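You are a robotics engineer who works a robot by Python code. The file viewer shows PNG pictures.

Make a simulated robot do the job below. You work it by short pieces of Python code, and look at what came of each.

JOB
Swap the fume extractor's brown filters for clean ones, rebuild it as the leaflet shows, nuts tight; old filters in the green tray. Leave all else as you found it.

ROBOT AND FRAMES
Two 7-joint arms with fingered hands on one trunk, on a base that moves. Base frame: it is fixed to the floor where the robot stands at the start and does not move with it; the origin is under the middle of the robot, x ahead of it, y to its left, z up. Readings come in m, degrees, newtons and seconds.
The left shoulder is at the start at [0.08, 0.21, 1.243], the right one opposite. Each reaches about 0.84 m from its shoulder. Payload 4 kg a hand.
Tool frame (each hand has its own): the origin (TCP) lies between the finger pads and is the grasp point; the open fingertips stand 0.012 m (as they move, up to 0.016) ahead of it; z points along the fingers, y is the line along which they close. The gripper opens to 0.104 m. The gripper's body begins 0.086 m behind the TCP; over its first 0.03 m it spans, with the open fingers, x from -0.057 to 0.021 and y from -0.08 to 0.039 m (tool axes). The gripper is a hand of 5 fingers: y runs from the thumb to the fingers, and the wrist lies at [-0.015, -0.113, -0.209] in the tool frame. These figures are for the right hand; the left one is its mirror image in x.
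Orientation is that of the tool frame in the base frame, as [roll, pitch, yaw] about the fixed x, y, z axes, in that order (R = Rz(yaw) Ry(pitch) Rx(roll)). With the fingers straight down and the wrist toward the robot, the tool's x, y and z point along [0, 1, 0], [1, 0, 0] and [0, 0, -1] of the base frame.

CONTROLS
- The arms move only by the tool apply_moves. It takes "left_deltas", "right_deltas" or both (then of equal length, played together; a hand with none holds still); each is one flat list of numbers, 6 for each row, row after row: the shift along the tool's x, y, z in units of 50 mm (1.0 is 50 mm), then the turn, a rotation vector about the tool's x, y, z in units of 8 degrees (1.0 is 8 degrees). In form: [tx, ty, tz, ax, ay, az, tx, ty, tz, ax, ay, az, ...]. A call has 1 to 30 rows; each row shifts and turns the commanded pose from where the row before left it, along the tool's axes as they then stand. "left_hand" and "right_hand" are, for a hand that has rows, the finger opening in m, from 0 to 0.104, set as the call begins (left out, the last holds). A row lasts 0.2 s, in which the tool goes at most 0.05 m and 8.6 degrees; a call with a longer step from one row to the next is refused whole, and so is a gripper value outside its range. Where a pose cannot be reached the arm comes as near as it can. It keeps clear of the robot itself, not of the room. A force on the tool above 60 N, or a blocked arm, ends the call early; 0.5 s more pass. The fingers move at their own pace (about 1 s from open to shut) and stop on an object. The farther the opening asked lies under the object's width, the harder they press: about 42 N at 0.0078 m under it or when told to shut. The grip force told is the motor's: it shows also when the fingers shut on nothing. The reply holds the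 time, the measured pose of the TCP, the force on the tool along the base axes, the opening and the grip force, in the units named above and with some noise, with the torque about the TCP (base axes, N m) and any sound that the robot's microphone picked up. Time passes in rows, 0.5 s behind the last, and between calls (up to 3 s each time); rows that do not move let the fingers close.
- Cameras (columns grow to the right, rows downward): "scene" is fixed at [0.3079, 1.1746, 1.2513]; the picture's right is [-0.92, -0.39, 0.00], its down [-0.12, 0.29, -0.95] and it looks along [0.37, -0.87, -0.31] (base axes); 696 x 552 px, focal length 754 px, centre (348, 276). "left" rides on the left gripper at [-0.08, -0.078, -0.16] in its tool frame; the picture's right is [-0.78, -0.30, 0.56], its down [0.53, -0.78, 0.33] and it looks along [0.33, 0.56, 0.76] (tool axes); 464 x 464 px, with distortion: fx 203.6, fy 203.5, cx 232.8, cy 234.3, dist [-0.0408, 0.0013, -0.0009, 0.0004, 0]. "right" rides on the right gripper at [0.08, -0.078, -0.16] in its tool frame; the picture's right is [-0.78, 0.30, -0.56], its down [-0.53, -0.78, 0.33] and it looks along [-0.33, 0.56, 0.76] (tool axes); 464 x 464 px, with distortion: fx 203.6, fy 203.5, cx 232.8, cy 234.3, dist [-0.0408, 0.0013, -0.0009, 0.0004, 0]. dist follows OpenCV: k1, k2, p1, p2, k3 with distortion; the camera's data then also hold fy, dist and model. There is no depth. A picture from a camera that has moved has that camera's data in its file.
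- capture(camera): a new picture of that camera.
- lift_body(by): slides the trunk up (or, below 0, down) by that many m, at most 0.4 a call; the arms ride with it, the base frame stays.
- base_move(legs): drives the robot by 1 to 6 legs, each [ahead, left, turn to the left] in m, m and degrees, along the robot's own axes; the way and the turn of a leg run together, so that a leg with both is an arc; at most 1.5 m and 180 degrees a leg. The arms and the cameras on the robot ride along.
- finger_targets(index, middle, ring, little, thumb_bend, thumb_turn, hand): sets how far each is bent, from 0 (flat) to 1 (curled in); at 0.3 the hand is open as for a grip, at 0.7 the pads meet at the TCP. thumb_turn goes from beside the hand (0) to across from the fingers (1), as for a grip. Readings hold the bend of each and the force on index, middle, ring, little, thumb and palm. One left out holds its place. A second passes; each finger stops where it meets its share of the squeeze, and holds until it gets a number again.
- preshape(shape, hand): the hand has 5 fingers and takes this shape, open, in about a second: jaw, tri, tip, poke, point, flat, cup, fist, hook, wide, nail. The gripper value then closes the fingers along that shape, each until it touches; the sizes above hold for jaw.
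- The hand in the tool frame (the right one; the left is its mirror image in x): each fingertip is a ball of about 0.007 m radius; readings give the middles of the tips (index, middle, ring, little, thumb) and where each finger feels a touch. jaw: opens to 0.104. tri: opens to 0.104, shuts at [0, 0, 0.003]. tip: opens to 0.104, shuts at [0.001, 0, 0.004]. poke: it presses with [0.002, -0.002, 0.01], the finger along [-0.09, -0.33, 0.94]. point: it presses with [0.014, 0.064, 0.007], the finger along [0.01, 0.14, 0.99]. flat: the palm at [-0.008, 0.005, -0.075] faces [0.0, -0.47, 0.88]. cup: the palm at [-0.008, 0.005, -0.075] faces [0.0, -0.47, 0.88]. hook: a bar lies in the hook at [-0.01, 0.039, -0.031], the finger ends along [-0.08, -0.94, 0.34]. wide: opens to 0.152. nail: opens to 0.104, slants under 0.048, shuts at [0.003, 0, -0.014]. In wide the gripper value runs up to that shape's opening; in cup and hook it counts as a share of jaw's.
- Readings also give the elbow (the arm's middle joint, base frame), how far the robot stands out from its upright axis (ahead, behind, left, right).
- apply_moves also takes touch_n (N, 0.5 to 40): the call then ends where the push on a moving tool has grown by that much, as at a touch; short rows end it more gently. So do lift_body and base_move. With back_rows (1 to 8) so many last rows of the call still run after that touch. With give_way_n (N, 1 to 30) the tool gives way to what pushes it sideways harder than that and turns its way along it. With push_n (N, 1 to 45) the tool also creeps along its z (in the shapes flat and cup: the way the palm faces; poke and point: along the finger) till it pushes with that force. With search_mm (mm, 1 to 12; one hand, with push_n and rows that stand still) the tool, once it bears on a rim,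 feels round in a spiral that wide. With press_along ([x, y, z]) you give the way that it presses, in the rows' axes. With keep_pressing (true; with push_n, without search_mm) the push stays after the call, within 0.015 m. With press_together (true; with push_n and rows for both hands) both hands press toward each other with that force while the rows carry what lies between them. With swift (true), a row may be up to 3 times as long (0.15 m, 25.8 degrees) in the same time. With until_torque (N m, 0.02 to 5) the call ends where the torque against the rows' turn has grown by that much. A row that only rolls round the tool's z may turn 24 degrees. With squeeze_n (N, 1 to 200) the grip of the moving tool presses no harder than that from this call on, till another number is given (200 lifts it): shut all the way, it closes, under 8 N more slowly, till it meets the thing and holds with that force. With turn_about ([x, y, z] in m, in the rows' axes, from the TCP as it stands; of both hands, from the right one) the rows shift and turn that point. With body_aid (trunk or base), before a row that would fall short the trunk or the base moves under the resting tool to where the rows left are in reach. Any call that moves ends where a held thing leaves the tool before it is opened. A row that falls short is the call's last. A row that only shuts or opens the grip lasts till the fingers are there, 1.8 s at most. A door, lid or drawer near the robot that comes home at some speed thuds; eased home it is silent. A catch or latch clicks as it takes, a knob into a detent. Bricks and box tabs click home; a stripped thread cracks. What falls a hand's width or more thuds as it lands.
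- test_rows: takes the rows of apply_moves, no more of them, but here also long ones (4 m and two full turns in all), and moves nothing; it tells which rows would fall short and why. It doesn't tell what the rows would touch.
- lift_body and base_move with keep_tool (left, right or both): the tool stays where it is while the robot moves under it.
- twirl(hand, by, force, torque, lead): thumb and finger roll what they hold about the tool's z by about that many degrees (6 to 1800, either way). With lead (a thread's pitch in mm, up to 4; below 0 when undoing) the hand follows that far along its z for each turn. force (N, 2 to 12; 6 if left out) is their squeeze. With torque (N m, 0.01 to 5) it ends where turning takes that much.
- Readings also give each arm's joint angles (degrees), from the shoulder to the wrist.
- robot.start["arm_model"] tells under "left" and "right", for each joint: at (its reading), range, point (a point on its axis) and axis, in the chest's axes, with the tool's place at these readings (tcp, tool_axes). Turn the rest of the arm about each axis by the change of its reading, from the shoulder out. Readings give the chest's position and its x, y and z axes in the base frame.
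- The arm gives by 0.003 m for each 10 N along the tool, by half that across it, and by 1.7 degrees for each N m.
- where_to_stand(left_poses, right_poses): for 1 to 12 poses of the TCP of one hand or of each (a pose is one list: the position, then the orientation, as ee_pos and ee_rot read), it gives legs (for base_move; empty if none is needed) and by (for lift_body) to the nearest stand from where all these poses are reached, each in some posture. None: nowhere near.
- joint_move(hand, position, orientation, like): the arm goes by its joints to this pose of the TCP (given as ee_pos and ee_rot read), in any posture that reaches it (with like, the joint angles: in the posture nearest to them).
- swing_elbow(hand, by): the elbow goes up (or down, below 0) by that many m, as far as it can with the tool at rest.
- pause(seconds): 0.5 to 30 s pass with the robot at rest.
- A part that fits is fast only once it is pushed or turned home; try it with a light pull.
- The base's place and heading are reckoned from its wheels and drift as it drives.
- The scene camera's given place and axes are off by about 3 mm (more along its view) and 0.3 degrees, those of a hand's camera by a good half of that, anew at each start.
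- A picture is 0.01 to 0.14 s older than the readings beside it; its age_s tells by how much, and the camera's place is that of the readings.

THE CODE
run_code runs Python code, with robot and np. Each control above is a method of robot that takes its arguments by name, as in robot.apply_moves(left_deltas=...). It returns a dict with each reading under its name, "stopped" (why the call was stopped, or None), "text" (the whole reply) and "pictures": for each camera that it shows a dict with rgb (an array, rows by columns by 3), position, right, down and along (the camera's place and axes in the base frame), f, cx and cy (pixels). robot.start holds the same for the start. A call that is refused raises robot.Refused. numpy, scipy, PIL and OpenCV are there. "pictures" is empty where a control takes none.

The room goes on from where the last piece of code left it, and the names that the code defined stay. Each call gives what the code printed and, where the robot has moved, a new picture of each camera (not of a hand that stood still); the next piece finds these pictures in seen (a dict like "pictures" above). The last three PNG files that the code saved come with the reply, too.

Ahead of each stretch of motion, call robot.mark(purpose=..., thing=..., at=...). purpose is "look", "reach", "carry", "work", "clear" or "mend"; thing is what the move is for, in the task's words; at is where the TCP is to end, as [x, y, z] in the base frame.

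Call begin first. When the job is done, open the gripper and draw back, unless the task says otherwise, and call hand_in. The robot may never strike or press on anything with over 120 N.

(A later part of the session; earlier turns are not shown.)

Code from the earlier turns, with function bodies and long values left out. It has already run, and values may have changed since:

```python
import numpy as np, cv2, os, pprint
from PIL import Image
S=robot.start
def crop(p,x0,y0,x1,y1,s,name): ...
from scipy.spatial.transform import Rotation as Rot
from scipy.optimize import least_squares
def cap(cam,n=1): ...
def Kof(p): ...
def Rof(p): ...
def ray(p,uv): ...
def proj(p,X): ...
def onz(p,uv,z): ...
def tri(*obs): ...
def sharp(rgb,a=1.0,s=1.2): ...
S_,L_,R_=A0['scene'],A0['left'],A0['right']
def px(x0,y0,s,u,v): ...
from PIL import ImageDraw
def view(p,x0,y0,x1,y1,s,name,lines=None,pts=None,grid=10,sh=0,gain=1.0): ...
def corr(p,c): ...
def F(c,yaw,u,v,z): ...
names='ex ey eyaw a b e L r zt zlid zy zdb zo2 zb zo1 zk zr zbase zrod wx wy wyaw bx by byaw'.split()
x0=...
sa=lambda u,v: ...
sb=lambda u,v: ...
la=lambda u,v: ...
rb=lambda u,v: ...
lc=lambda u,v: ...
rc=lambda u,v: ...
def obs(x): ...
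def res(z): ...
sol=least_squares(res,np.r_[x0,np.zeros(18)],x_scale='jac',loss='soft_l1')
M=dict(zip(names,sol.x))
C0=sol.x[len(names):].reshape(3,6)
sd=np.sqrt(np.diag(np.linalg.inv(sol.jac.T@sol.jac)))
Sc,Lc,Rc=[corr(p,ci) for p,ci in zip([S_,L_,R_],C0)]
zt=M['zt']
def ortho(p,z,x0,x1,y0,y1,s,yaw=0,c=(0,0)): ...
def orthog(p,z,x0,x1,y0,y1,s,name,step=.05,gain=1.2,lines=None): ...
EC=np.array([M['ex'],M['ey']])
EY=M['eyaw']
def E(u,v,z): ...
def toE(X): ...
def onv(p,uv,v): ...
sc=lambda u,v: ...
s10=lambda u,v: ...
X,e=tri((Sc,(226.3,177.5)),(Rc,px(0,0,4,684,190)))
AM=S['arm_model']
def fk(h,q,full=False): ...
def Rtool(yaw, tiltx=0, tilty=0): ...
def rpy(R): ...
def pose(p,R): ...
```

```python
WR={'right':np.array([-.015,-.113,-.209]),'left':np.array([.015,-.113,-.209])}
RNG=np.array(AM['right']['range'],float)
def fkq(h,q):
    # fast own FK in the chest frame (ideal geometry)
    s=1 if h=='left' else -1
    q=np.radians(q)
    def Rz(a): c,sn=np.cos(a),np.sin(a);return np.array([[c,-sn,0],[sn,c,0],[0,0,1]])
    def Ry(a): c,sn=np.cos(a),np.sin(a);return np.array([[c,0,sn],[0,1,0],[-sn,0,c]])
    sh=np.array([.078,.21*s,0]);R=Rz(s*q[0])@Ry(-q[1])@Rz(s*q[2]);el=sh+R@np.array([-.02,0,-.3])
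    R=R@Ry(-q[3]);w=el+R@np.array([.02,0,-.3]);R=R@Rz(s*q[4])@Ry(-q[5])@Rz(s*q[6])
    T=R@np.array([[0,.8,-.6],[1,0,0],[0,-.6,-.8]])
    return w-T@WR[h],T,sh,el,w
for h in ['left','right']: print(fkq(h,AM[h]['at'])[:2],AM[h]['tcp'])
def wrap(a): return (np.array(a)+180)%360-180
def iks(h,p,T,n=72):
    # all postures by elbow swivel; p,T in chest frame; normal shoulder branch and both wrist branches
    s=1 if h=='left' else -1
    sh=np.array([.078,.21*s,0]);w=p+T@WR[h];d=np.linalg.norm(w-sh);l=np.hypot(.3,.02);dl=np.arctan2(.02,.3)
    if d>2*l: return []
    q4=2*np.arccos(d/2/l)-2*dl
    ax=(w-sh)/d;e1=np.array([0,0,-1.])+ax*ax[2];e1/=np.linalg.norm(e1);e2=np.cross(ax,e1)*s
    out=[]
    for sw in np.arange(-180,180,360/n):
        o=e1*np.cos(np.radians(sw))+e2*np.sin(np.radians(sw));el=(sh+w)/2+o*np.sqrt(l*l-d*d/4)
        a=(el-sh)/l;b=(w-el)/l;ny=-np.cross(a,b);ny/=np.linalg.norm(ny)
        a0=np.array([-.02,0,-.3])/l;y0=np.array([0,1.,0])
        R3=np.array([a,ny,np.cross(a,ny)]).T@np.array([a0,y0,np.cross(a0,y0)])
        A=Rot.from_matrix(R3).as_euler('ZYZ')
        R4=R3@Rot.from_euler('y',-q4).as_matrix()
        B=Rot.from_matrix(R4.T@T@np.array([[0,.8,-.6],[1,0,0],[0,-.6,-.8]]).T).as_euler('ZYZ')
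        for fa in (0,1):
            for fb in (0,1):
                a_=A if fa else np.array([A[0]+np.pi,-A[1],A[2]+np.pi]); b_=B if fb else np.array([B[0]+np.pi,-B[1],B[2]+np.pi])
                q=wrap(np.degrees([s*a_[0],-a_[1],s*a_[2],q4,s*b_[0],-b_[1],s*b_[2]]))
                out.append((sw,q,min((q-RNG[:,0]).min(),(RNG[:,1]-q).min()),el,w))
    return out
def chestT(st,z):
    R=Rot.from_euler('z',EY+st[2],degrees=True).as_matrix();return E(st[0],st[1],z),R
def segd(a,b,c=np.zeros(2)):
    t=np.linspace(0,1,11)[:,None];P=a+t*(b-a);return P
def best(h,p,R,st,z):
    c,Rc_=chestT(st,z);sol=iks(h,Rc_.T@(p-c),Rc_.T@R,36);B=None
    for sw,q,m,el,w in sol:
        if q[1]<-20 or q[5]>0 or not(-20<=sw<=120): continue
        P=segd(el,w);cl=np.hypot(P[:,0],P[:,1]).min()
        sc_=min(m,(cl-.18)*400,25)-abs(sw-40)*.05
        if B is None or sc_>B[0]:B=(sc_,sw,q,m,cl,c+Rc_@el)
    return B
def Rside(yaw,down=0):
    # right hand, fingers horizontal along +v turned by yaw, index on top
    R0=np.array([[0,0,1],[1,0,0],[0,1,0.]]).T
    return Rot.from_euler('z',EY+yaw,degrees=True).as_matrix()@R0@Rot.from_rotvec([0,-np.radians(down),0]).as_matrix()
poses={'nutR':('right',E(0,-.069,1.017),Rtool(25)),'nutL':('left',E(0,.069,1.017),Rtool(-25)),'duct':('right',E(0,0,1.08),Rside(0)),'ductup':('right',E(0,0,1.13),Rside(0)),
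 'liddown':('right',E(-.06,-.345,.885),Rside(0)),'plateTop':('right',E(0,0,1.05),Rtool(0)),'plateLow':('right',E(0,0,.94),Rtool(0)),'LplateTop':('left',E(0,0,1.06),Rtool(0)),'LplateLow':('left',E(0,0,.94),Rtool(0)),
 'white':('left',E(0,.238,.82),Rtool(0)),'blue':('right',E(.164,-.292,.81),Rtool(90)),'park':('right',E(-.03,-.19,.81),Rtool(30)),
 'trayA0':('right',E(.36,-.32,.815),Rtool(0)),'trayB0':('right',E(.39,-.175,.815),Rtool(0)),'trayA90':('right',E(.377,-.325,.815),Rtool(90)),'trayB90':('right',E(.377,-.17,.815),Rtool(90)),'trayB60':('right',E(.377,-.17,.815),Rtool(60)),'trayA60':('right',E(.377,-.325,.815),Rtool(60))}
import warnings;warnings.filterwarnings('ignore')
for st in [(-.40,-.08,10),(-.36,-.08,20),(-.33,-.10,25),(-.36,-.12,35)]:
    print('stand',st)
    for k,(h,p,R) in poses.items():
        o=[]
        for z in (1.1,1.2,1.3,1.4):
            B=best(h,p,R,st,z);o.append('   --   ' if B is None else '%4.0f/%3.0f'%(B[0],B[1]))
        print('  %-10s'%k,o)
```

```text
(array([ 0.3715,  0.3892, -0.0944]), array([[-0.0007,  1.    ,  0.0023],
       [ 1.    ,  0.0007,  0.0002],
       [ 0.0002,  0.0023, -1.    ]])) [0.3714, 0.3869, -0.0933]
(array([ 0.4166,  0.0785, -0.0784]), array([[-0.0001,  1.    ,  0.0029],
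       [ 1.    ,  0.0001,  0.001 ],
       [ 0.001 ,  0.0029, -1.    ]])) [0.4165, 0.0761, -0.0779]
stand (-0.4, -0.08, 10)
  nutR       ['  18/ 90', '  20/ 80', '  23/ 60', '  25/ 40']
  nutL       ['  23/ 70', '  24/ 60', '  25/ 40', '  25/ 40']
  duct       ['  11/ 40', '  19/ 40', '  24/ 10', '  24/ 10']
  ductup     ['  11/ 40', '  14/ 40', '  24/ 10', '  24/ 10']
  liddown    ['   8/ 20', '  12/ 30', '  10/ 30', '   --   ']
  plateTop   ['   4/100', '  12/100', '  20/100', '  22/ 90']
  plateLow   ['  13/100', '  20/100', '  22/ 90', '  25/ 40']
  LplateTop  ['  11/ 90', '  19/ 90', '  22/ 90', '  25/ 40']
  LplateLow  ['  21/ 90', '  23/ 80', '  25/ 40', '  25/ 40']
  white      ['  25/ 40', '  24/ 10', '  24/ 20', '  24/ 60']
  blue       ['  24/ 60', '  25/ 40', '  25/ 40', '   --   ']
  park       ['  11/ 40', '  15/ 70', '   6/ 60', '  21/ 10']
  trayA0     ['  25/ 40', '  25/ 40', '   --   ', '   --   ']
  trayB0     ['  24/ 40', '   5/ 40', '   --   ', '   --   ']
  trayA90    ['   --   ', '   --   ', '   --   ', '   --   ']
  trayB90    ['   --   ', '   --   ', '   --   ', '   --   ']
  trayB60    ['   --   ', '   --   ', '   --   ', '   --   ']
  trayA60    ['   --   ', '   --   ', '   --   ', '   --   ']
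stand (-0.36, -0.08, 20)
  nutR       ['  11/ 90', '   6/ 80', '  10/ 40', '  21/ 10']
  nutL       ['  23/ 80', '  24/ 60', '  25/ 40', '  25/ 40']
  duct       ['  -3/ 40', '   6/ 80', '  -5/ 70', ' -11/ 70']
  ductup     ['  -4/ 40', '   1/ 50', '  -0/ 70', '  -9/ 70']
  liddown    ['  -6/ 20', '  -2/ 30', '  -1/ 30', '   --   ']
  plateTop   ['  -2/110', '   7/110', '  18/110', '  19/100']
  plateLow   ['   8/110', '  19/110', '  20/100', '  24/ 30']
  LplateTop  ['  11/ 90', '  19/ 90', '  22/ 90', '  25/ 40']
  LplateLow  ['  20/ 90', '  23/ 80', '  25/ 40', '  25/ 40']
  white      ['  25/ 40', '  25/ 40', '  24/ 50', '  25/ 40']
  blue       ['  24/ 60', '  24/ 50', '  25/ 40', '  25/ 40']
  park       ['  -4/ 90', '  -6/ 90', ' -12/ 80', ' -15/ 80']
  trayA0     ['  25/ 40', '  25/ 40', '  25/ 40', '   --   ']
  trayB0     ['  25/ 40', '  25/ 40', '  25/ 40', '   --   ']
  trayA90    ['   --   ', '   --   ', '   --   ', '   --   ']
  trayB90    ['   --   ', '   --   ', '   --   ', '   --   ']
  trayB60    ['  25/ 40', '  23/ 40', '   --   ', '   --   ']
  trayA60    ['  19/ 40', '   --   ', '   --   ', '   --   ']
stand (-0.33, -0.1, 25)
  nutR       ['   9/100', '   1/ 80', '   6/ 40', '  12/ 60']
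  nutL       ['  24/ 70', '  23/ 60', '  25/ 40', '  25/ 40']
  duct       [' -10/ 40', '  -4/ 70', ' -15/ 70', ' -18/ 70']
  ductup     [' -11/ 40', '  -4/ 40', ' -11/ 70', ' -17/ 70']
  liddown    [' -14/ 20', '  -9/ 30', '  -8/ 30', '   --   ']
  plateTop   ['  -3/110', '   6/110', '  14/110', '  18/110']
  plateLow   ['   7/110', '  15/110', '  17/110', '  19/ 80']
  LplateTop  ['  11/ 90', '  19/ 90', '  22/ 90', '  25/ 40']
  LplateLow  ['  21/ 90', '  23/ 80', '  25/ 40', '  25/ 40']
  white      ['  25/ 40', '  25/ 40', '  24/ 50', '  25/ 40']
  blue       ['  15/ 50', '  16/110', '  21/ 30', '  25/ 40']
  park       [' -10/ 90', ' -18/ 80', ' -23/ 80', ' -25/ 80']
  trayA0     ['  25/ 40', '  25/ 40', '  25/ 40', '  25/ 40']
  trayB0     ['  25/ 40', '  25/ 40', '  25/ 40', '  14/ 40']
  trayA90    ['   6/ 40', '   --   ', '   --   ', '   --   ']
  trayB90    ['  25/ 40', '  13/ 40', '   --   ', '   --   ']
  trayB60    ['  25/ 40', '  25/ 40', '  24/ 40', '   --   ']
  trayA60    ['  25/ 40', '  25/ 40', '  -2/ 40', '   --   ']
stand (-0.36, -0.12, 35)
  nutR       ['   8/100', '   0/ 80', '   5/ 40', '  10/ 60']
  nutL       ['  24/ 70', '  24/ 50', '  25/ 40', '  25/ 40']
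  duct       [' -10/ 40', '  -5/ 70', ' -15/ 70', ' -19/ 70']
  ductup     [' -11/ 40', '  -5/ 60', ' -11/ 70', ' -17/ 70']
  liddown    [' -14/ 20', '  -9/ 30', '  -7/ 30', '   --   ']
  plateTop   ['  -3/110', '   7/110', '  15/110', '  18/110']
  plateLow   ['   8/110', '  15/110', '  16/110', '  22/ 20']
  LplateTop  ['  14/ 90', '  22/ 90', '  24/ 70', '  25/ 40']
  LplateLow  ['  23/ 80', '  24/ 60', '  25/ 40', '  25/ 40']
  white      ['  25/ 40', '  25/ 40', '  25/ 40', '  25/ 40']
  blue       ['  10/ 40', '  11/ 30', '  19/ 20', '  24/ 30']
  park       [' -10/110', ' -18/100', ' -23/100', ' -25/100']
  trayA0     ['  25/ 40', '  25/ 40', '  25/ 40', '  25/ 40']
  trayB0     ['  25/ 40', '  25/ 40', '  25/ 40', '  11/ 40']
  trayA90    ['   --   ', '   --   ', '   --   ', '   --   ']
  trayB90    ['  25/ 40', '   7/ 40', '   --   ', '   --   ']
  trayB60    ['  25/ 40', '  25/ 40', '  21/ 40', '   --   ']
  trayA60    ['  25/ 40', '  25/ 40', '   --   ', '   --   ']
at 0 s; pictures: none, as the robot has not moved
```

```python
ST=(-.395,-.085,14)
poses.update({'trayA35':('right',E(.377,-.324,.815),Rtool(35)),'trayB35':('right',E(.377,-.178,.815),Rtool(35)),'park':('right',E(-.02,-.30,.81),Rtool(0)),
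 'liddown':('right',E(-.04,-.56,.887),Rside(-70)),'preR':('right',E(-.02,-.15,1.25),Rtool(25)),'preL':('left',E(-.02,.15,1.25),Rtool(-25))})
for k,(h,p,R) in poses.items():
    o=[]
    for z in (1.1,1.15,1.2,1.3,1.4,1.44):
        B=best(h,p,R,ST,z);o.append('   --   ' if B is None else '%4.0f/%3.0f'%(B[0],B[1]))
    print('  %-10s'%k,o)
c,Rc_=chestT(ST,1.44)
PRE={}
for k in ['preR','preL']:
    h,p,R=poses[k];pr=Rc_.T@(p-c);Rr=Rc_.T@R
    print(k,pr,rpy(Rr))
    for sw,q,m,el,w in iks(h,pr,Rr,36):
        if q[1]>0 and q[5]<0 and 20<=sw<=110: print('   ',sw,q.round(0),round(m),el.round(3))
    PRE[h]=(pr,Rr)
print(c,EY+ST[2])
```

```text
nutR       ['  18/ 90', '  18/ 90', '  16/ 80', '  20/ 50', '  25/ 40', '  25/ 40']
  nutL       ['  24/ 70', '  24/ 70', '  24/ 60', '  25/ 40', '  25/ 40', '  25/ 40']
  duct       ['   8/ 40', '  11/ 40', '  16/ 50', '   9/ 60', '   3/ 60', '  24/ 10']
  ductup     ['   7/ 40', '   8/ 40', '  11/ 40', '  13/  0', '   5/ 60', '   3/ 60']
  liddown    ['  22/-20', '  22/-20', '  22/-20', '  22/-20', '  16/ 40', '   --   ']
  plateTop   ['   2/100', '   6/100', '  10/100', '  19/110', '  22/100', '  22/ 90']
  plateLow   ['  11/100', '  15/100', '  20/110', '  22/100', '  25/ 40', '  25/ 40']
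  LplateTop  ['  13/ 90', '  17/ 90', '  21/ 90', '  23/ 80', '  25/ 40', '  25/ 40']
  LplateLow  ['  22/ 90', '  22/ 90', '  23/ 80', '  25/ 40', '  25/ 40', '  25/ 40']
  white      ['  25/ 40', '  25/ 40', '  25/ 40', '  24/ 50', '  25/ 40', '  25/ 40']
  blue       ['  24/ 60', '  24/ 50', '  24/ 50', '  25/ 40', '   --   ', '   --   ']
  park       ['   5/ 10', '   7/110', '   3/100', '  -4/ 90', '  -6/ 80', '  -5/ 80']
  trayA0     ['  25/ 40', '  25/ 40', '  25/ 40', '  14/ 40', '   --   ', '   --   ']
  trayB0     ['  25/ 40', '  25/ 40', '  22/ 40', '   --   ', '   --   ', '   --   ']
  trayA90    ['   --   ', '   --   ', '   --   ', '   --   ', '   --   ', '   --   ']
  trayB90    ['   --   ', '   --   ', '   --   ', '   --   ', '   --   ', '   --   ']
  trayB60    ['   --   ', '   --   ', '   --   ', '   --   ', '   --   ', '   --   ']
  trayA60    ['   --   ', '   --   ', '   --   ', '   --   ', '   --   ', '   --   ']
  trayA35    ['  20/ 40', '  12/ 40', '   --   ', '   --   ', '   --   ', '   --   ']
  trayB35    ['  25/ 40', '  24/ 40', '  14/ 40', '   --   ', '   --   ', '   --   ']
  preR       ['  -4/ 80', '   2/ 80', '   5/ 80', '  14/ 90', '   7/ 70', '   6/ 50']
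  preL       ['   4/ 60', '   9/ 70', '  16/ 70', '  24/ 70', '  24/ 60', '  24/ 50']
preR [ 0.3481 -0.1538 -0.19  ] [180.   0. 101.]
    20.0 [  29.   33.  -39.  141.   24. -126.   22.] -11 [ 0.202 -0.294 -0.26 ]
    30.0 [  41.   40.  -51.  141.   33. -121.   32.] -6 [ 0.205 -0.34  -0.239]
    40.0 [  48.   47.  -60.  141.   41. -115.   40.] 0 [ 0.207 -0.381 -0.211]
    50.0 [  54.   56.  -67.  141.   47. -109.   48.] 6 [ 0.207 -0.417 -0.175]
    60.0 [  57.   65.  -72.  141.   52. -102.   54.] 6 [ 0.206 -0.447 -0.134]
    70.0 [ 60.  74. -77. 141.  56. -94.  60.] 6 [ 0.204 -0.468 -0.089]
    80.0 [ 62.  83. -80. 141.  59. -86.  65.] 6 [ 0.2   -0.482 -0.04 ]
    90.0 [ 63.  92. -84. 141.  62. -78.  69.] 6 [ 0.194 -0.487  0.01 ]
    100.0 [ 64. 102. -87. 141.  64. -70.  74.] 6 [ 0.188 -0.483  0.059]
    110.0 [ 64. 111. -90. 141.  66. -61.  78.] 6 [ 0.181 -0.471  0.108]
preL [ 0.4207  0.1373 -0.19  ] [180.   0.  51.]
    20.0 [  30.   39.  -33.  120.   45. -111.   -4.] 4 [ 0.225  0.308 -0.243]
    30.0 [  40.   45.  -45.  120.   52. -105.    2.] 10 [ 0.222  0.35  -0.224]
    40.0 [ 48.  51. -55. 120.  58. -98.   7.] 17 [ 0.218  0.389 -0.197]
    50.0 [ 53.  59. -63. 120.  63. -90.  11.] 25 [ 0.215  0.422 -0.164]
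    60.0 [ 57.  67. -70. 120.  68. -82.  15.] 27 [ 0.211  0.449 -0.125]
    70.0 [ 60.  75. -76. 120.  72. -74.  18.] 27 [ 0.207  0.469 -0.083]
    80.0 [ 61.  83. -81. 120.  76. -66.  21.] 27 [ 0.203  0.481 -0.037]
    90.0 [ 62.  92. -86. 120.  80. -57.  23.] 27 [0.2   0.485 0.01 ]
    100.0 [ 62. 101. -91. 120.  84. -49.  24.] 23 [0.197 0.48  0.056]
    110.0 [ 62. 109. -97. 120.  89. -40.  25.] 15 [0.194 0.468 0.102]
[0.2364 0.1522 1.44  ] 26.824435004625975
at 0 s; pictures: none, as the robot has not moved
```

```python
last=dict(S)
LOG=[]
def keep(r,show=True,hands=('left','right')):
    global last
    last={**last,**{k:v for k,v in r.items() if k!='pictures'}};LOG.append(r.get('text'))
    if show:
        print('t',r.get('time_s'),'stopped:',r.get('stopped'))
        for h in hands:
            if h+'_ee_pos' in r:
                print(' ',h,'E',toE(r[h+'_ee_pos']),'rot',r[h+'_ee_rot'],'F',r[h+'_contact_force'],'T',r[h+'_ft_torque'],'w',r[h+'_gripper_width'],'g',r[h+'_grasp_force'])
                print('     q',r[h+'_joint angles'],'elbow',toE(r[h+'_elbow']),'ff',r.get(h+'_finger forces'))
        known=('time_s','left_','right_','trunk travel','robot x','stands out','chest ')
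        for l in r['text'].split('\n'):
            if not l.startswith(known): print('  >',l)
    return r
def cur(h): return np.array(last[h+'_ee_pos']),Rot.from_euler('xyz',last[h+'_ee_rot'],degrees=True).as_matrix()
robot.mark(purpose='reach',thing='the two nuts',at=list(E(-.02,-.15,1.25)))
keep(robot.lift_body(by=0.19))
cz=last['chest position'][2];print(last['chest position'])
pr,Rr=PRE['right']
keep(robot.joint_move(hand='right',position=[pr[0],pr[1],1.25],orientation=list(rpy(Rr)),like=[57,65,-72,141,52,-102,54]))
```

```text
t 2.9 stopped: None
  left E [-0.2059  0.1179  1.3361] rot [-179.8, 0.2, 90.1] F [0.8, 0.5, 0.4] T [0.04, 0.03, -0.02] w 0.1037 g 0.0
     q [-98.4, -66.3, 142.0, 115.1, 72.4, -109.6, 11.3] elbow [-0.4485  0.2615  1.2993] ff [0.0, 0.1, 0.0, 0.0, 0.0, 0.1]
  right E [-0.2306 -0.196   1.352 ] rot [-179.9, 0.1, 90.0] F [0.3, 0.0, -0.6] T [-0.01, -0.02, -0.03] w 0.1037 g 0.0
     q [-67.0, 65.5, 21.3, 94.8, -55.6, -115.4, 9.1] elbow [-0.4769 -0.1835  1.2906] ff [0.0, 0.0, 0.1, 0.1, 0.0, 0.0]
[0.0027, 0.0029, 1.4332]
t 8.0 stopped: None
  left E [-0.2064  0.117   1.3364] rot [-179.8, 0.1, 90.0] F [-0.4, -0.6, 0.2] T [0.0, -0.01, 0.01] w 0.1037 g 0.0
     q [-98.4, -66.6, 142.2, 114.8, 72.6, -109.7, 11.2] elbow [-0.4521  0.2621  1.2963] ff [0.0, 0.0, 0.0, 0.0, 0.0, 0.0]
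  right E [-0.3537 -0.4078  1.2496] rot [-179.9, 0.0, 100.9] F [-0.1, 0.1, -0.7] T [-0.01, 0.02, -0.01] w 0.1036 g 0.1
     q [59.5, 75.1, -73.4, 141.2, 58.9, -95.8, 60.7] elbow [-0.5595 -0.6835  1.3511] ff [0.0, 0.1, 0.0, 0.0, 0.0, 0.0]
at 8 s; pictures: scene, right, left
```

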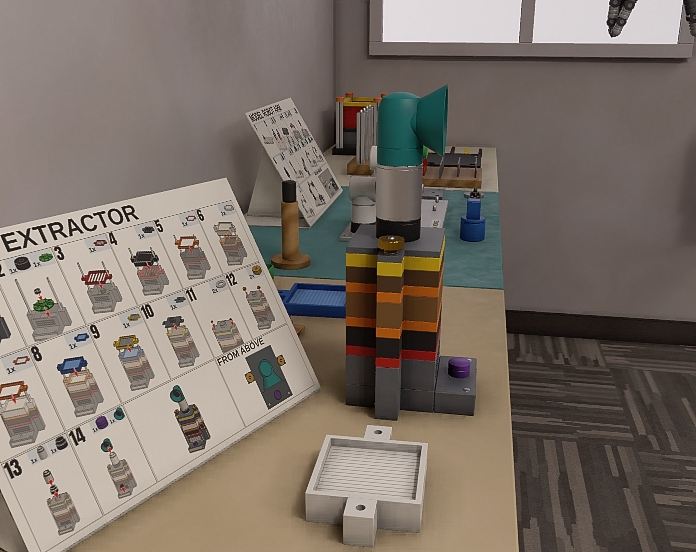

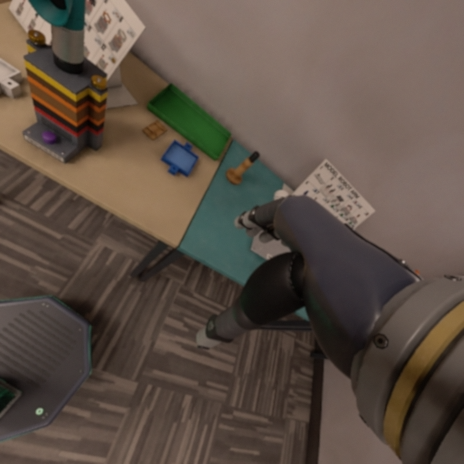

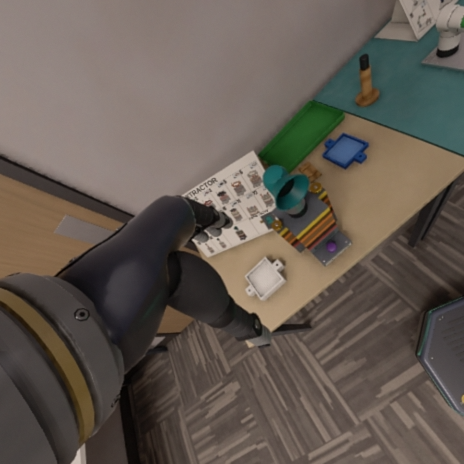

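```python
A1={c:cap(c,3) for c in ['left','right']}
pr,Rr=PRE['left']
robot.mark(purpose='reach',thing='the left nut',at=[pr[0],pr[1],1.26])
try:
    keep(robot.joint_move(hand='left',position=[pr[0],pr[1],1.26],orientation=list(rpy(Rr)),like=[57,67,-70,120,68,-82,15]))
except robot.Refused as e: print('refused',e)
print(last['robot x, y, heading'],last['stands out'])
```

```text
refused it found no way there; nothing moved
[0.0001, 0.0012, 0.2] [0.452, 0.27, 0.545, 0.535]
at 8 s; pictures: scene
```

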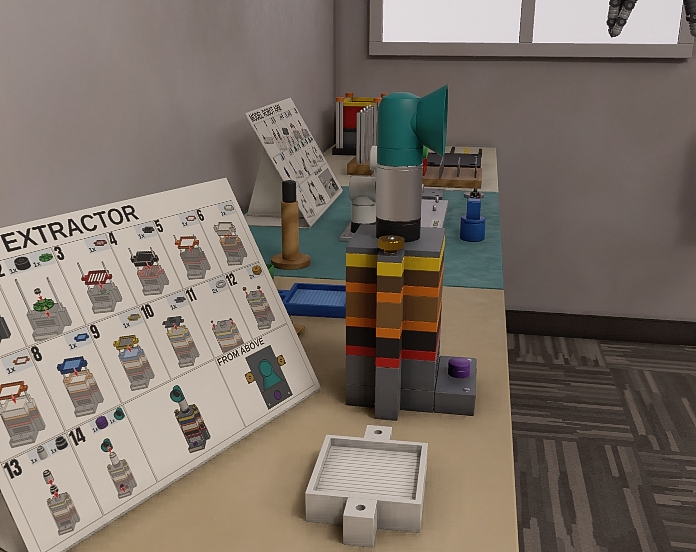

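```python
q0=np.array(last['left_joint angles']);cz=last['chest position'][2]
for q1 in ([57,67,-70,120,68,-82,15],[30,39,-33,120,45,-111,-4]):
    print(q1)
    for t in np.linspace(0,1,9):
        p,T,sh,el,w=fkq('left',q0+(np.array(q1)-q0)*t);print('  ',round(t,2),p+[0,0,cz],el+[0,0,cz],T[:,2])
def rows_from(p0,R0,ps,Rs):
    out=[];p,R=np.array(p0),R0
    for q,Q in zip(ps,Rs):
        out+=list(R.T@(q-p)/.05)+list(np.degrees(Rot.from_matrix(R.T@Q).as_rotvec())/8);p,R=q,Q
    return [float(x) for x in out]
def path(p0,R0,wps,vmax=.04,amax=7.,n=None,blend=.03,nmin=2):
    # smooth path through waypoints [(p,R),...]; returns poses per row with eased speed
    P=[np.array(p0,float)]+[np.array(w[0],float) for w in wps];Rs=[R0]
    for w in wps: Rs.append(Rs[-1] if w[1] is None else w[1])
    D=[];N=200
    for i in range(len(wps)):
        rv=Rot.from_matrix(Rs[i+1]@Rs[i].T).as_rotvec()
        c=max(np.linalg.norm(P[i+1]-P[i])/vmax,np.degrees(np.linalg.norm(rv))/amax,1e-6);D.append((c,rv))
    tot=sum(d[0] for d in D);S_0=np.r_[0,np.cumsum([d[0] for d in D])]
    def at(s):
        # corners blended by averaging each leg's progress over a short window
        p=P[0].copy();R=Rs[0]
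        for i,(c,rv) in enumerate(D):
            w=min(blend/vmax,s,tot-s);ss=s+np.linspace(-w,w,9)
            f=np.mean(np.clip((ss-S_0[i])/c,0,1));p=p+f*(P[i+1]-P[i]);R=Rot.from_rotvec(rv*f).as_matrix()@R
        return p,R
    if n is None: n=max(nmin,int(np.ceil(tot+1.6)))
    k=np.arange(n)+.5;v=np.minimum(1,np.minimum(k,n-k)/1.7);s=np.cumsum(v)/v.sum()*tot;s[-1]=tot
    o=[at(x) for x in s];return [a for a,b in o],[b for a,b in o]
def mk(h,wps,**k):
    p0,R0=cur(h);ps,Rs=path(p0,R0,wps,**k);return rows_from(p0,R0,ps,Rs)
rows=mk('left',[(np.array([pr[0],pr[1],1.26]),Rr)])
print(robot.test_rows(left_deltas=rows)['text'])
```

```text
[57, 67, -70, 120, 68, -82, 15]
   0.0 [0.3713 0.3902 1.3389] [0.1052 0.478  1.2992] [ 0.0012 -0.0023 -1.    ]
   0.12 [0.3038 0.3618 1.1922] [0.0175 0.4263 1.2329] [-0.2968 -0.2996 -0.9067]
   0.25 [0.2673 0.2539 1.1187] [-0.0226  0.3417  1.1819] [-0.3937 -0.6008 -0.6957]
   0.38 [0.2911 0.1313 1.1343] [-0.0053  0.257   1.1478] [-0.373  -0.7854 -0.494 ]
   0.5 [0.3455 0.0501 1.2144] [0.0597 0.2043 1.1327] [-0.3165 -0.8546 -0.4117]
   0.62 [0.3867 0.0172 1.3055] [0.1463 0.2052 1.14  ] [-0.2285 -0.8399 -0.4924]
   0.75 [0.4055 0.0137 1.3523] [0.2188 0.2623 1.1723] [-0.0917 -0.7149 -0.6932]
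   0.88 [0.4195 0.0432 1.327 ] [0.2452 0.356  1.23  ] [ 0.0336 -0.4246 -0.9048]
   1.0 [0.4216 0.1368 1.245 ] [0.2112 0.4496 1.3093] [ 0.0047 -0.0043 -1.    ]
[30, 39, -33, 120, 45, -111, -4]
   0.0 [0.3713 0.3902 1.3389] [0.1052 0.478  1.2992] [ 0.0012 -0.0023 -1.    ]
   0.12 [0.3031 0.3881 1.2098] [0.0296 0.4404 1.2458] [-0.3091 -0.1747 -0.9349]
   0.25 [0.2445 0.3234 1.1228] [-0.0171  0.3773  1.2018] [-0.4842 -0.3772 -0.7895]
   0.38 [0.2261 0.2273 1.0881] [-0.0267  0.3055  1.1676] [-0.5488 -0.5232 -0.652 ]
   0.5 [0.25   0.1386 1.1004] [0.0003 0.2431 1.1442] [-0.5436 -0.5908 -0.5962]
   0.62 [0.2981 0.0826 1.1422] [0.0557 0.206  1.133 ] [-0.479  -0.5892 -0.6508]
   0.75 [0.3491 0.0658 1.1912] [0.1241 0.2046 1.1357] [-0.3462 -0.51   -0.7875]
   0.88 [0.3911 0.0838 1.2279] [0.1866 0.241  1.1542] [-0.1635 -0.3202 -0.9331]
   1.0 [0.4197 0.1338 1.2422] [0.2248 0.3073 1.1891] [-0.0025 -0.0045 -1.    ]
left hand would fall short: row 5, 6, 7, 8, 9 (row 5: joint 1, 2 at its end (1 is at the shoulder); short by 0.014 m and 2.0 degrees; another posture of the arm reaches the last pose; with body_aid the robot looks for a place from which the rows are in reach)
left fingertips at the last pose, as now bent (base frame): [[0.461, 0.096, 1.258], [0.473, 0.108, 1.257], [0.484, 0.121, 1.261], [0.491, 0.134, 1.28], [0.374, 0.174, 1.259]]
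at 8 s; pictures: scene
```

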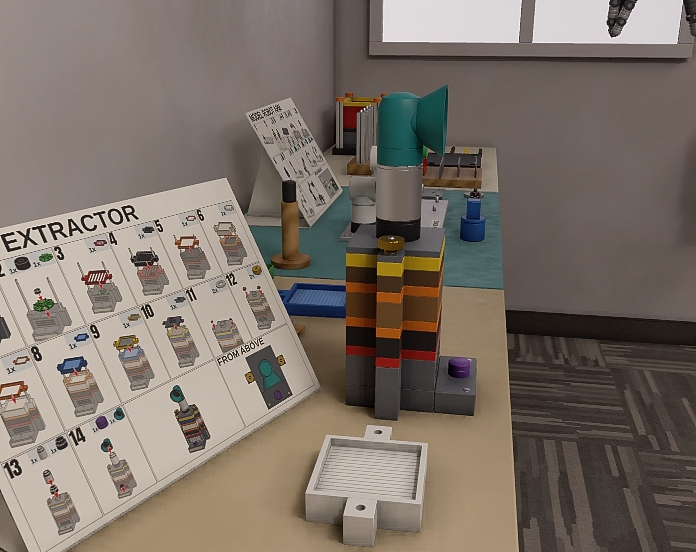

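```python
p0,_=cur('left');cand=[]
for tx,ty,tz in [(.40,.33,1.14),(.40,.30,1.14),(.38,.33,1.12),(.40,.33,1.10)]:
    tgt=np.array([tx,ty,tz])
    for sw,q,m,el,w in iks('left',tgt-[0.002,0.002,cz],Rr,36):
        if q[1]>0 and q[5]<0 and 0<=sw<=60 and m>5:
            P=np.array([fkq('left',q0+(q-q0)*t)[0]+[0,0,cz] for t in np.linspace(0,1,21)])
            d=tgt-p0;s=np.clip((P-p0)@d/(d@d),0,1);dev=np.linalg.norm(P-p0-s[:,None]*d,axis=1).max()
            print(tgt,sw,q.round(0),'sink %.3f dev %.3f xmax %.3f'%(tz-P[:,2].min(),dev,P[:,0].max()))
```

```text
[0.4  0.33 1.14] 10.0 [  60.   23.  -25.  107.   48. -108.  -51.] sink 0.088 dev 0.233 xmax 0.398
[0.4  0.33 1.14] 20.0 [  76.   28.  -45.  107.   56. -102.  -46.] sink 0.080 dev 0.230 xmax 0.410
[0.4  0.33 1.14] 30.0 [ 85.  34. -59. 107.  62. -95. -42.] sink 0.072 dev 0.221 xmax 0.427
[0.4  0.33 1.14] 40.0 [ 91.  42. -69. 107.  68. -88. -38.] sink 0.063 dev 0.211 xmax 0.446
[0.4  0.33 1.14] 50.0 [ 94.  49. -78. 107.  74. -80. -36.] sink 0.054 dev 0.217 xmax 0.462
[0.4  0.33 1.14] 60.0 [ 96.  57. -84. 107.  79. -72. -34.] sink 0.046 dev 0.246 xmax 0.475
[0.4  0.3  1.14] 10.0 [  59.   21.  -28.  111.   47. -107.  -47.] sink 0.087 dev 0.228 xmax 0.398
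[0.4  0.3  1.14] 20.0 [  75.   26.  -49.  111.   54. -101.  -42.] sink 0.079 dev 0.223 xmax 0.406
[0.4  0.3  1.14] 30.0 [ 85.  33. -63. 111.  60. -94. -37.] sink 0.071 dev 0.211 xmax 0.423
[0.4  0.3  1.14] 40.0 [ 90.  40. -73. 111.  66. -87. -33.] sink 0.063 dev 0.197 xmax 0.442
[0.4  0.3  1.14] 50.0 [ 93.  48. -80. 111.  71. -79. -30.] sink 0.053 dev 0.204 xmax 0.457
[0.4  0.3  1.14] 60.0 [ 94.  57. -87. 111.  76. -71. -28.] sink 0.045 dev 0.238 xmax 0.469
[0.38 0.33 1.12] 10.0 [  68.   19.  -31.  109.   48. -107.  -55.] sink 0.072 dev 0.222 xmax 0.380
[0.38 0.33 1.12] 20.0 [  85.   24.  -52.  109.   55. -101.  -50.] sink 0.064 dev 0.218 xmax 0.396
[0.38 0.33 1.12] 30.0 [ 94.  31. -66. 109.  61. -94. -45.] sink 0.056 dev 0.208 xmax 0.417
[0.38 0.33 1.12] 40.0 [ 99.  39. -76. 109.  67. -86. -42.] sink 0.047 dev 0.199 xmax 0.437
[0.38 0.33 1.12] 50.0 [101.  47. -83. 109.  73. -79. -39.] sink 0.037 dev 0.217 xmax 0.456
[0.38 0.33 1.12] 60.0 [102.  55. -89. 109.  78. -71. -37.] sink 0.029 dev 0.245 xmax 0.471
[0.4  0.33 1.1 ] 0.0 [  40.   16.    0.  104.   38. -108.  -63.] sink 0.072 dev 0.220 xmax 0.398
[0.4  0.33 1.1 ] 10.0 [  65.   19.  -30.  104.   46. -102.  -56.] sink 0.066 dev 0.232 xmax 0.398
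[0.4  0.33 1.1 ] 20.0 [ 82.  24. -52. 104.  53. -96. -51.] sink 0.056 dev 0.229 xmax 0.412
[0.4  0.33 1.1 ] 30.0 [ 90.  31. -66. 104.  59. -90. -47.] sink 0.046 dev 0.219 xmax 0.432
[0.4  0.33 1.1 ] 40.0 [ 95.  38. -76. 104.  65. -83. -43.] sink 0.036 dev 0.210 xmax 0.453
[0.4  0.33 1.1 ] 50.0 [ 97.  46. -84. 104.  71. -76. -40.] sink 0.027 dev 0.226 xmax 0.470
[0.4  0.33 1.1 ] 60.0 [ 98.  54. -90. 104.  76. -68. -38.] sink 0.017 dev 0.255 xmax 0.485
at 8 s; pictures: none, as the robot has not moved
```

```python
tgt=np.array([.39,.28,1.11])
ql=[q for sw,q,m,el,w in iks('left',tgt-[0.002,0.002,cz],Rr,36) if q[1]>0 and q[5]<0 and sw==40][0];print(ql)
robot.mark(purpose='reach',thing='the left nut',at=list(tgt))
try:
    keep(robot.joint_move(hand='left',position=list(tgt),orientation=list(rpy(Rr)),like=list(ql)))
except robot.Refused as e: print('refused',e)
print(last['robot x, y, heading'],last['stands out'],last['chest position'])
```

```text
[ 96.3746  36.8053 -82.7979 112.7638  61.2119 -81.8483 -33.9817]
t 15.6 stopped: None
  left E [-0.2155  0.0053  1.1106] rot [-180.0, -0.2, 51.2] F [0.7, -0.1, -0.5] T [0.02, 0.0, 0.01] w 0.1037 g 0.1
     q [96.9, 35.0, -81.5, 113.2, 60.4, -83.3, -35.2] elbow [-0.5354  0.1777  1.1859] ff [0.0, 0.1, 0.0, 0.0, 0.1, 0.0]
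  right E [-0.3538 -0.4082  1.2496] rot [-179.9, -0.1, 100.8] F [-0.6, -0.7, 0.0] T [0.03, 0.03, 0.01] w 0.1036 g 0.1
     q [59.6, 75.0, -73.7, 141.2, 58.6, -95.7, 60.6] elbow [-0.5598 -0.685   1.3498] ff [0.0, 0.0, 0.1, 0.0, 0.1, 0.1]
[0.0001, 0.0012, 0.2] [0.472, 0.27, 0.446, 0.535] [0.0024, -0.0014, 1.433]
at 16 s; pictures: scene, left
```

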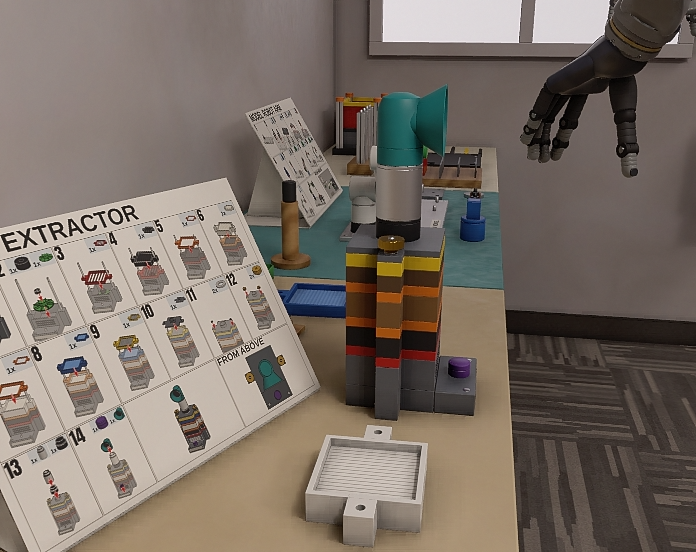

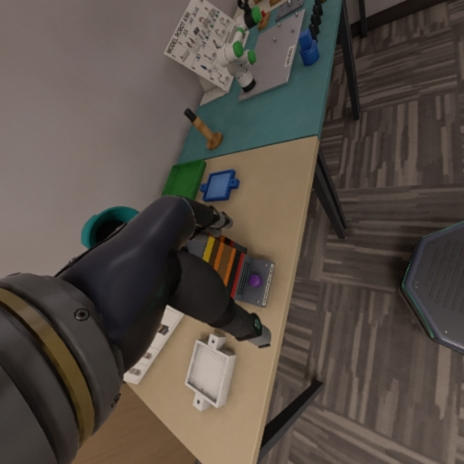

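```python
A2={c:cap(c,3) for c in ['left','scene']}
x,y,hd=last['robot x, y, heading'];goal=E(ST[0],ST[1],0)[:2];gh=EY+ST[2]
th=gh-hd;l1=np.array([.12,.03])
def R2(a): a=np.radians(a);return np.array([[np.cos(a),-np.sin(a)],[np.sin(a),np.cos(a)]])
p1=np.array([x,y])+R2(hd+th/2)@l1*np.sinc(np.radians(th/2)/np.pi)
l2=R2(-gh)@(goal-p1);print(l1,th,l2)
robot.mark(purpose='reach',thing='the fume extractor',at=list(E(-.02,-.15,1.25)))
r=keep(robot.base_move(legs=[[l1[0],l1[1],th],[l2[0],l2[1],0]]))
print(last['robot x, y, heading'],goal,gh,last['chest position'])
```

```text
[0.12 0.03] 26.624435004625976 [0.1564 0.0266]
t 19.1 stopped: None
  left E [-0.0874  0.2828  1.1102] rot [179.9, -0.1, 78.3] F [-0.6, 0.4, -0.2] T [-0.03, 0.0, -0.01] w 0.1037 g 0.0
     q [96.9, 35.0, -81.5, 113.2, 60.3, -83.4, -35.2] elbow [-0.4534  0.287   1.1862] ff [0.0, 0.0, 0.1, 0.1, 0.1, 0.1]
  right E [-0.0203 -0.1487  1.2498] rot [-179.7, 0.1, 128.2] F [-0.4, 0.9, 1.0] T [-0.01, -0.01, -0.04] w 0.1036 g 0.1
     q [59.6, 75.0, -73.7, 141.2, 58.7, -95.7, 60.6] elbow [-0.0764 -0.4872  1.3485] ff [0.1, 0.1, 0.0, 0.0, 0.1, 0.0]
[0.2346, 0.1495, 26.9] [0.2364 0.1522] 26.824435004625975 [0.2377, 0.153, 1.4324]
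at 19 s; pictures: scene, right, left
```

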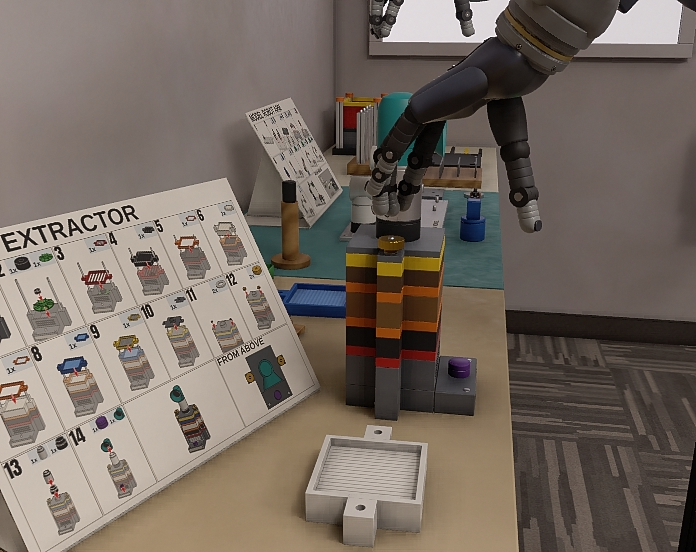

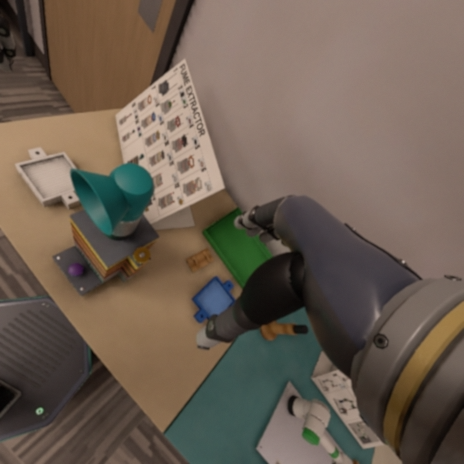

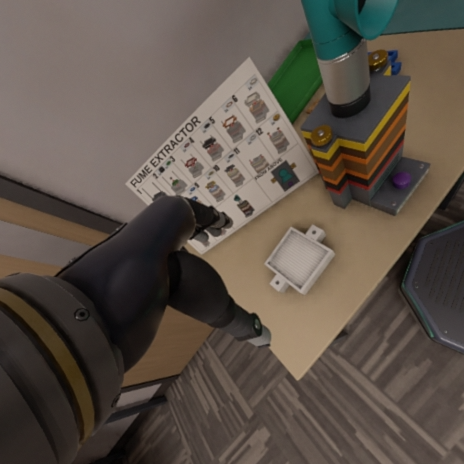

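```python
A3={c:cap(c,5) for c in ['left','right','scene']}
a_,b_,e_,L__,r_=.055,.055,.014,.083,.069
OUT=np.array([(-a_,-b_),(-a_,b_),(-e_,b_),(-e_,L__),(e_,L__),(e_,b_),(a_,b_),(a_,-b_),(e_,-b_),(e_,-L__),(-e_,-L__),(-e_,-b_),(-a_,-b_)])
def outline(c,yaw,z): return np.array([F(c,yaw,u,v,z) for u,v in OUT])
def circ(c,r,n=24): t=np.linspace(0,2*np.pi,n+1);return np.array(c)+r*np.c_[np.cos(t),np.sin(t),0*t]
lines=[outline(EC,EY,M['zlid']),outline(EC,EY,M['zbase']),outline((M['wx'],M['wy']),M['wyaw'],zt+.0315),outline((M['bx'],M['by']),M['byaw'],zt+.019),circ(E(0,.069,1.022),.015),circ(E(0,-.069,1.022),.015)]
L3=corr(A3['left'],C0[1]);R3=corr(A3['right'],C0[2])
view(L3,255,30,440,305,4.5,'a.png',lines=lines,gain=1.3,sh=1)
view(R3,5,135,285,335,4.5,'b.png',lines=lines,gain=1.3,sh=1)
view(R3,175,200,285,335,8,'c.png',gain=1.3,sh=1)
```

```text
at 19 s; pictures: a.png, b.png, c.png
```

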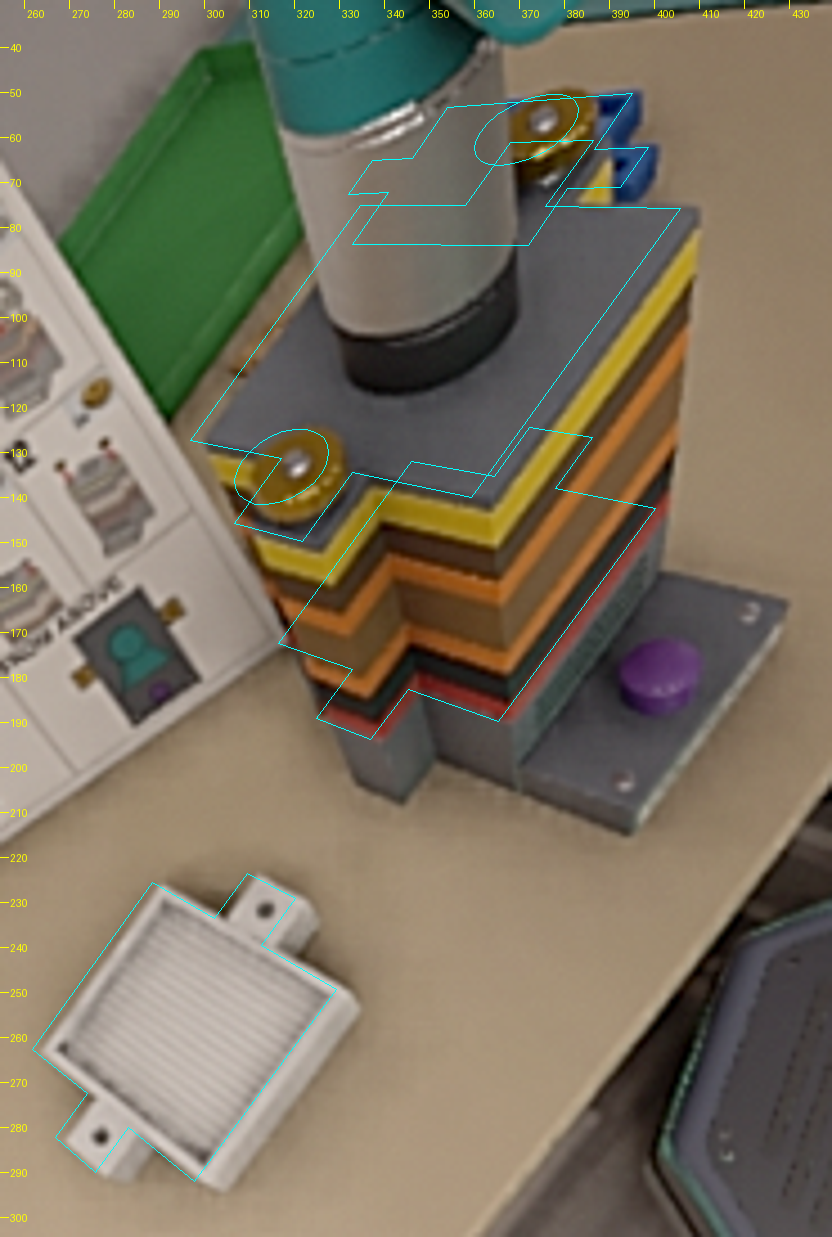

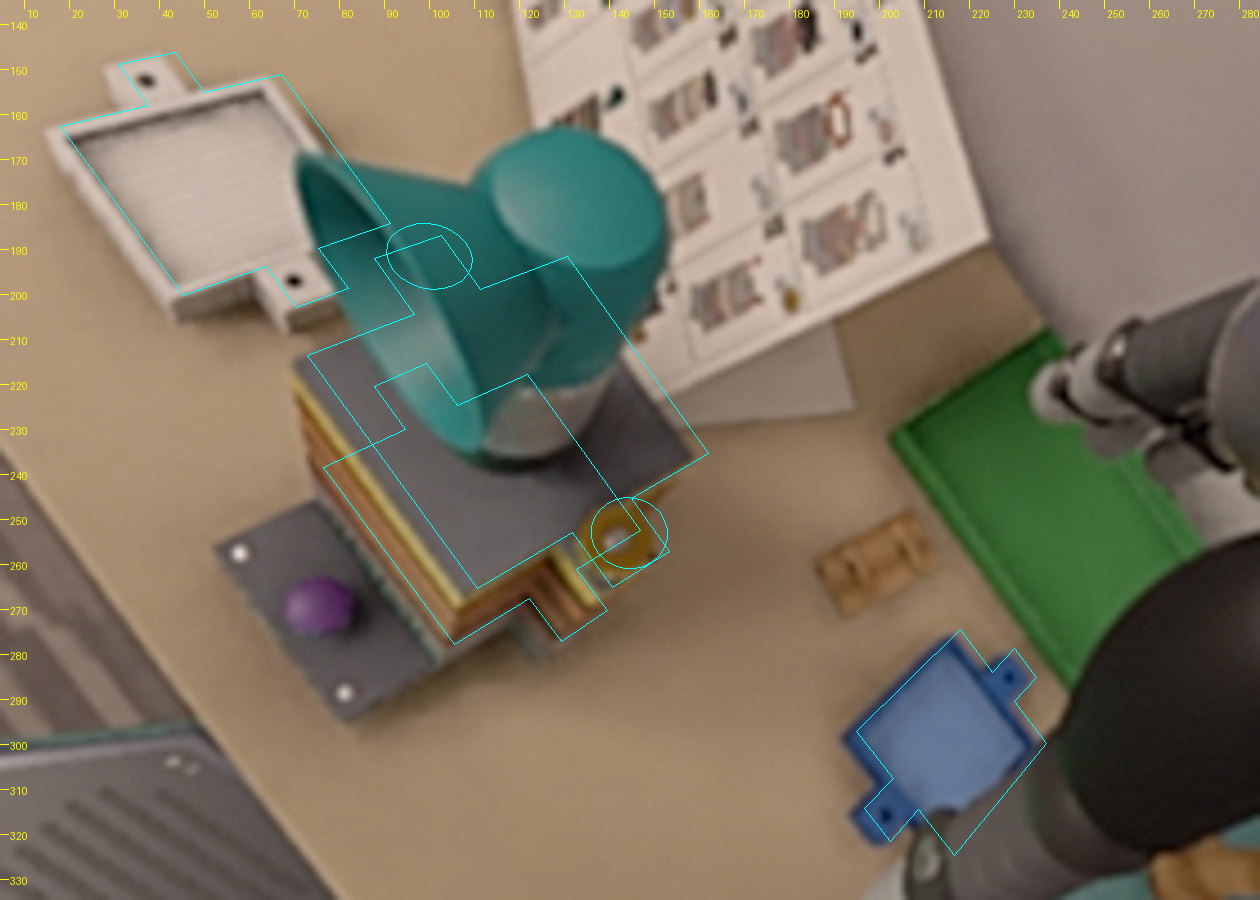

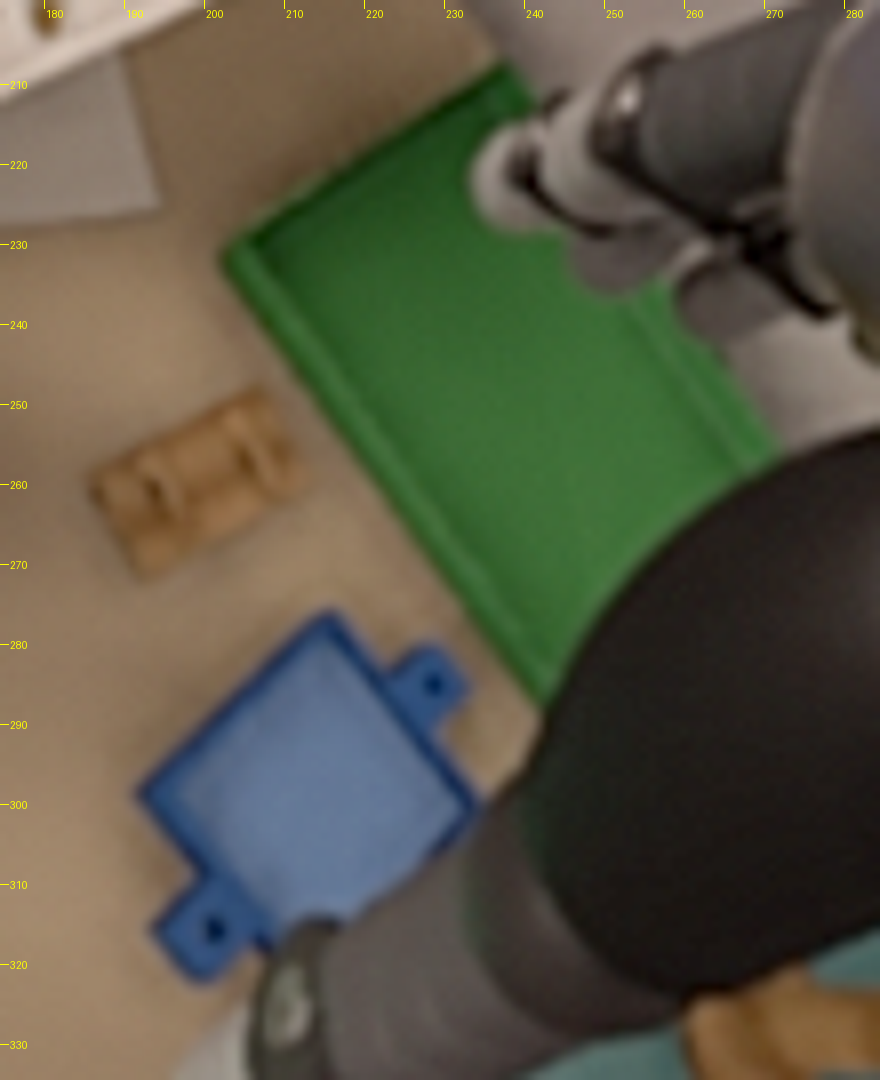

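```python
view(L3,290,40,435,220,7,'a.png',gain=1.3,sh=1)
view(L3,255,215,345,300,10,'b.png',gain=1.0,sh=1)
view(R3,5,135,170,305,7,'c.png',gain=1.3,sh=1)
```

```text
at 19 s; pictures: a.png, b.png, c.png
```

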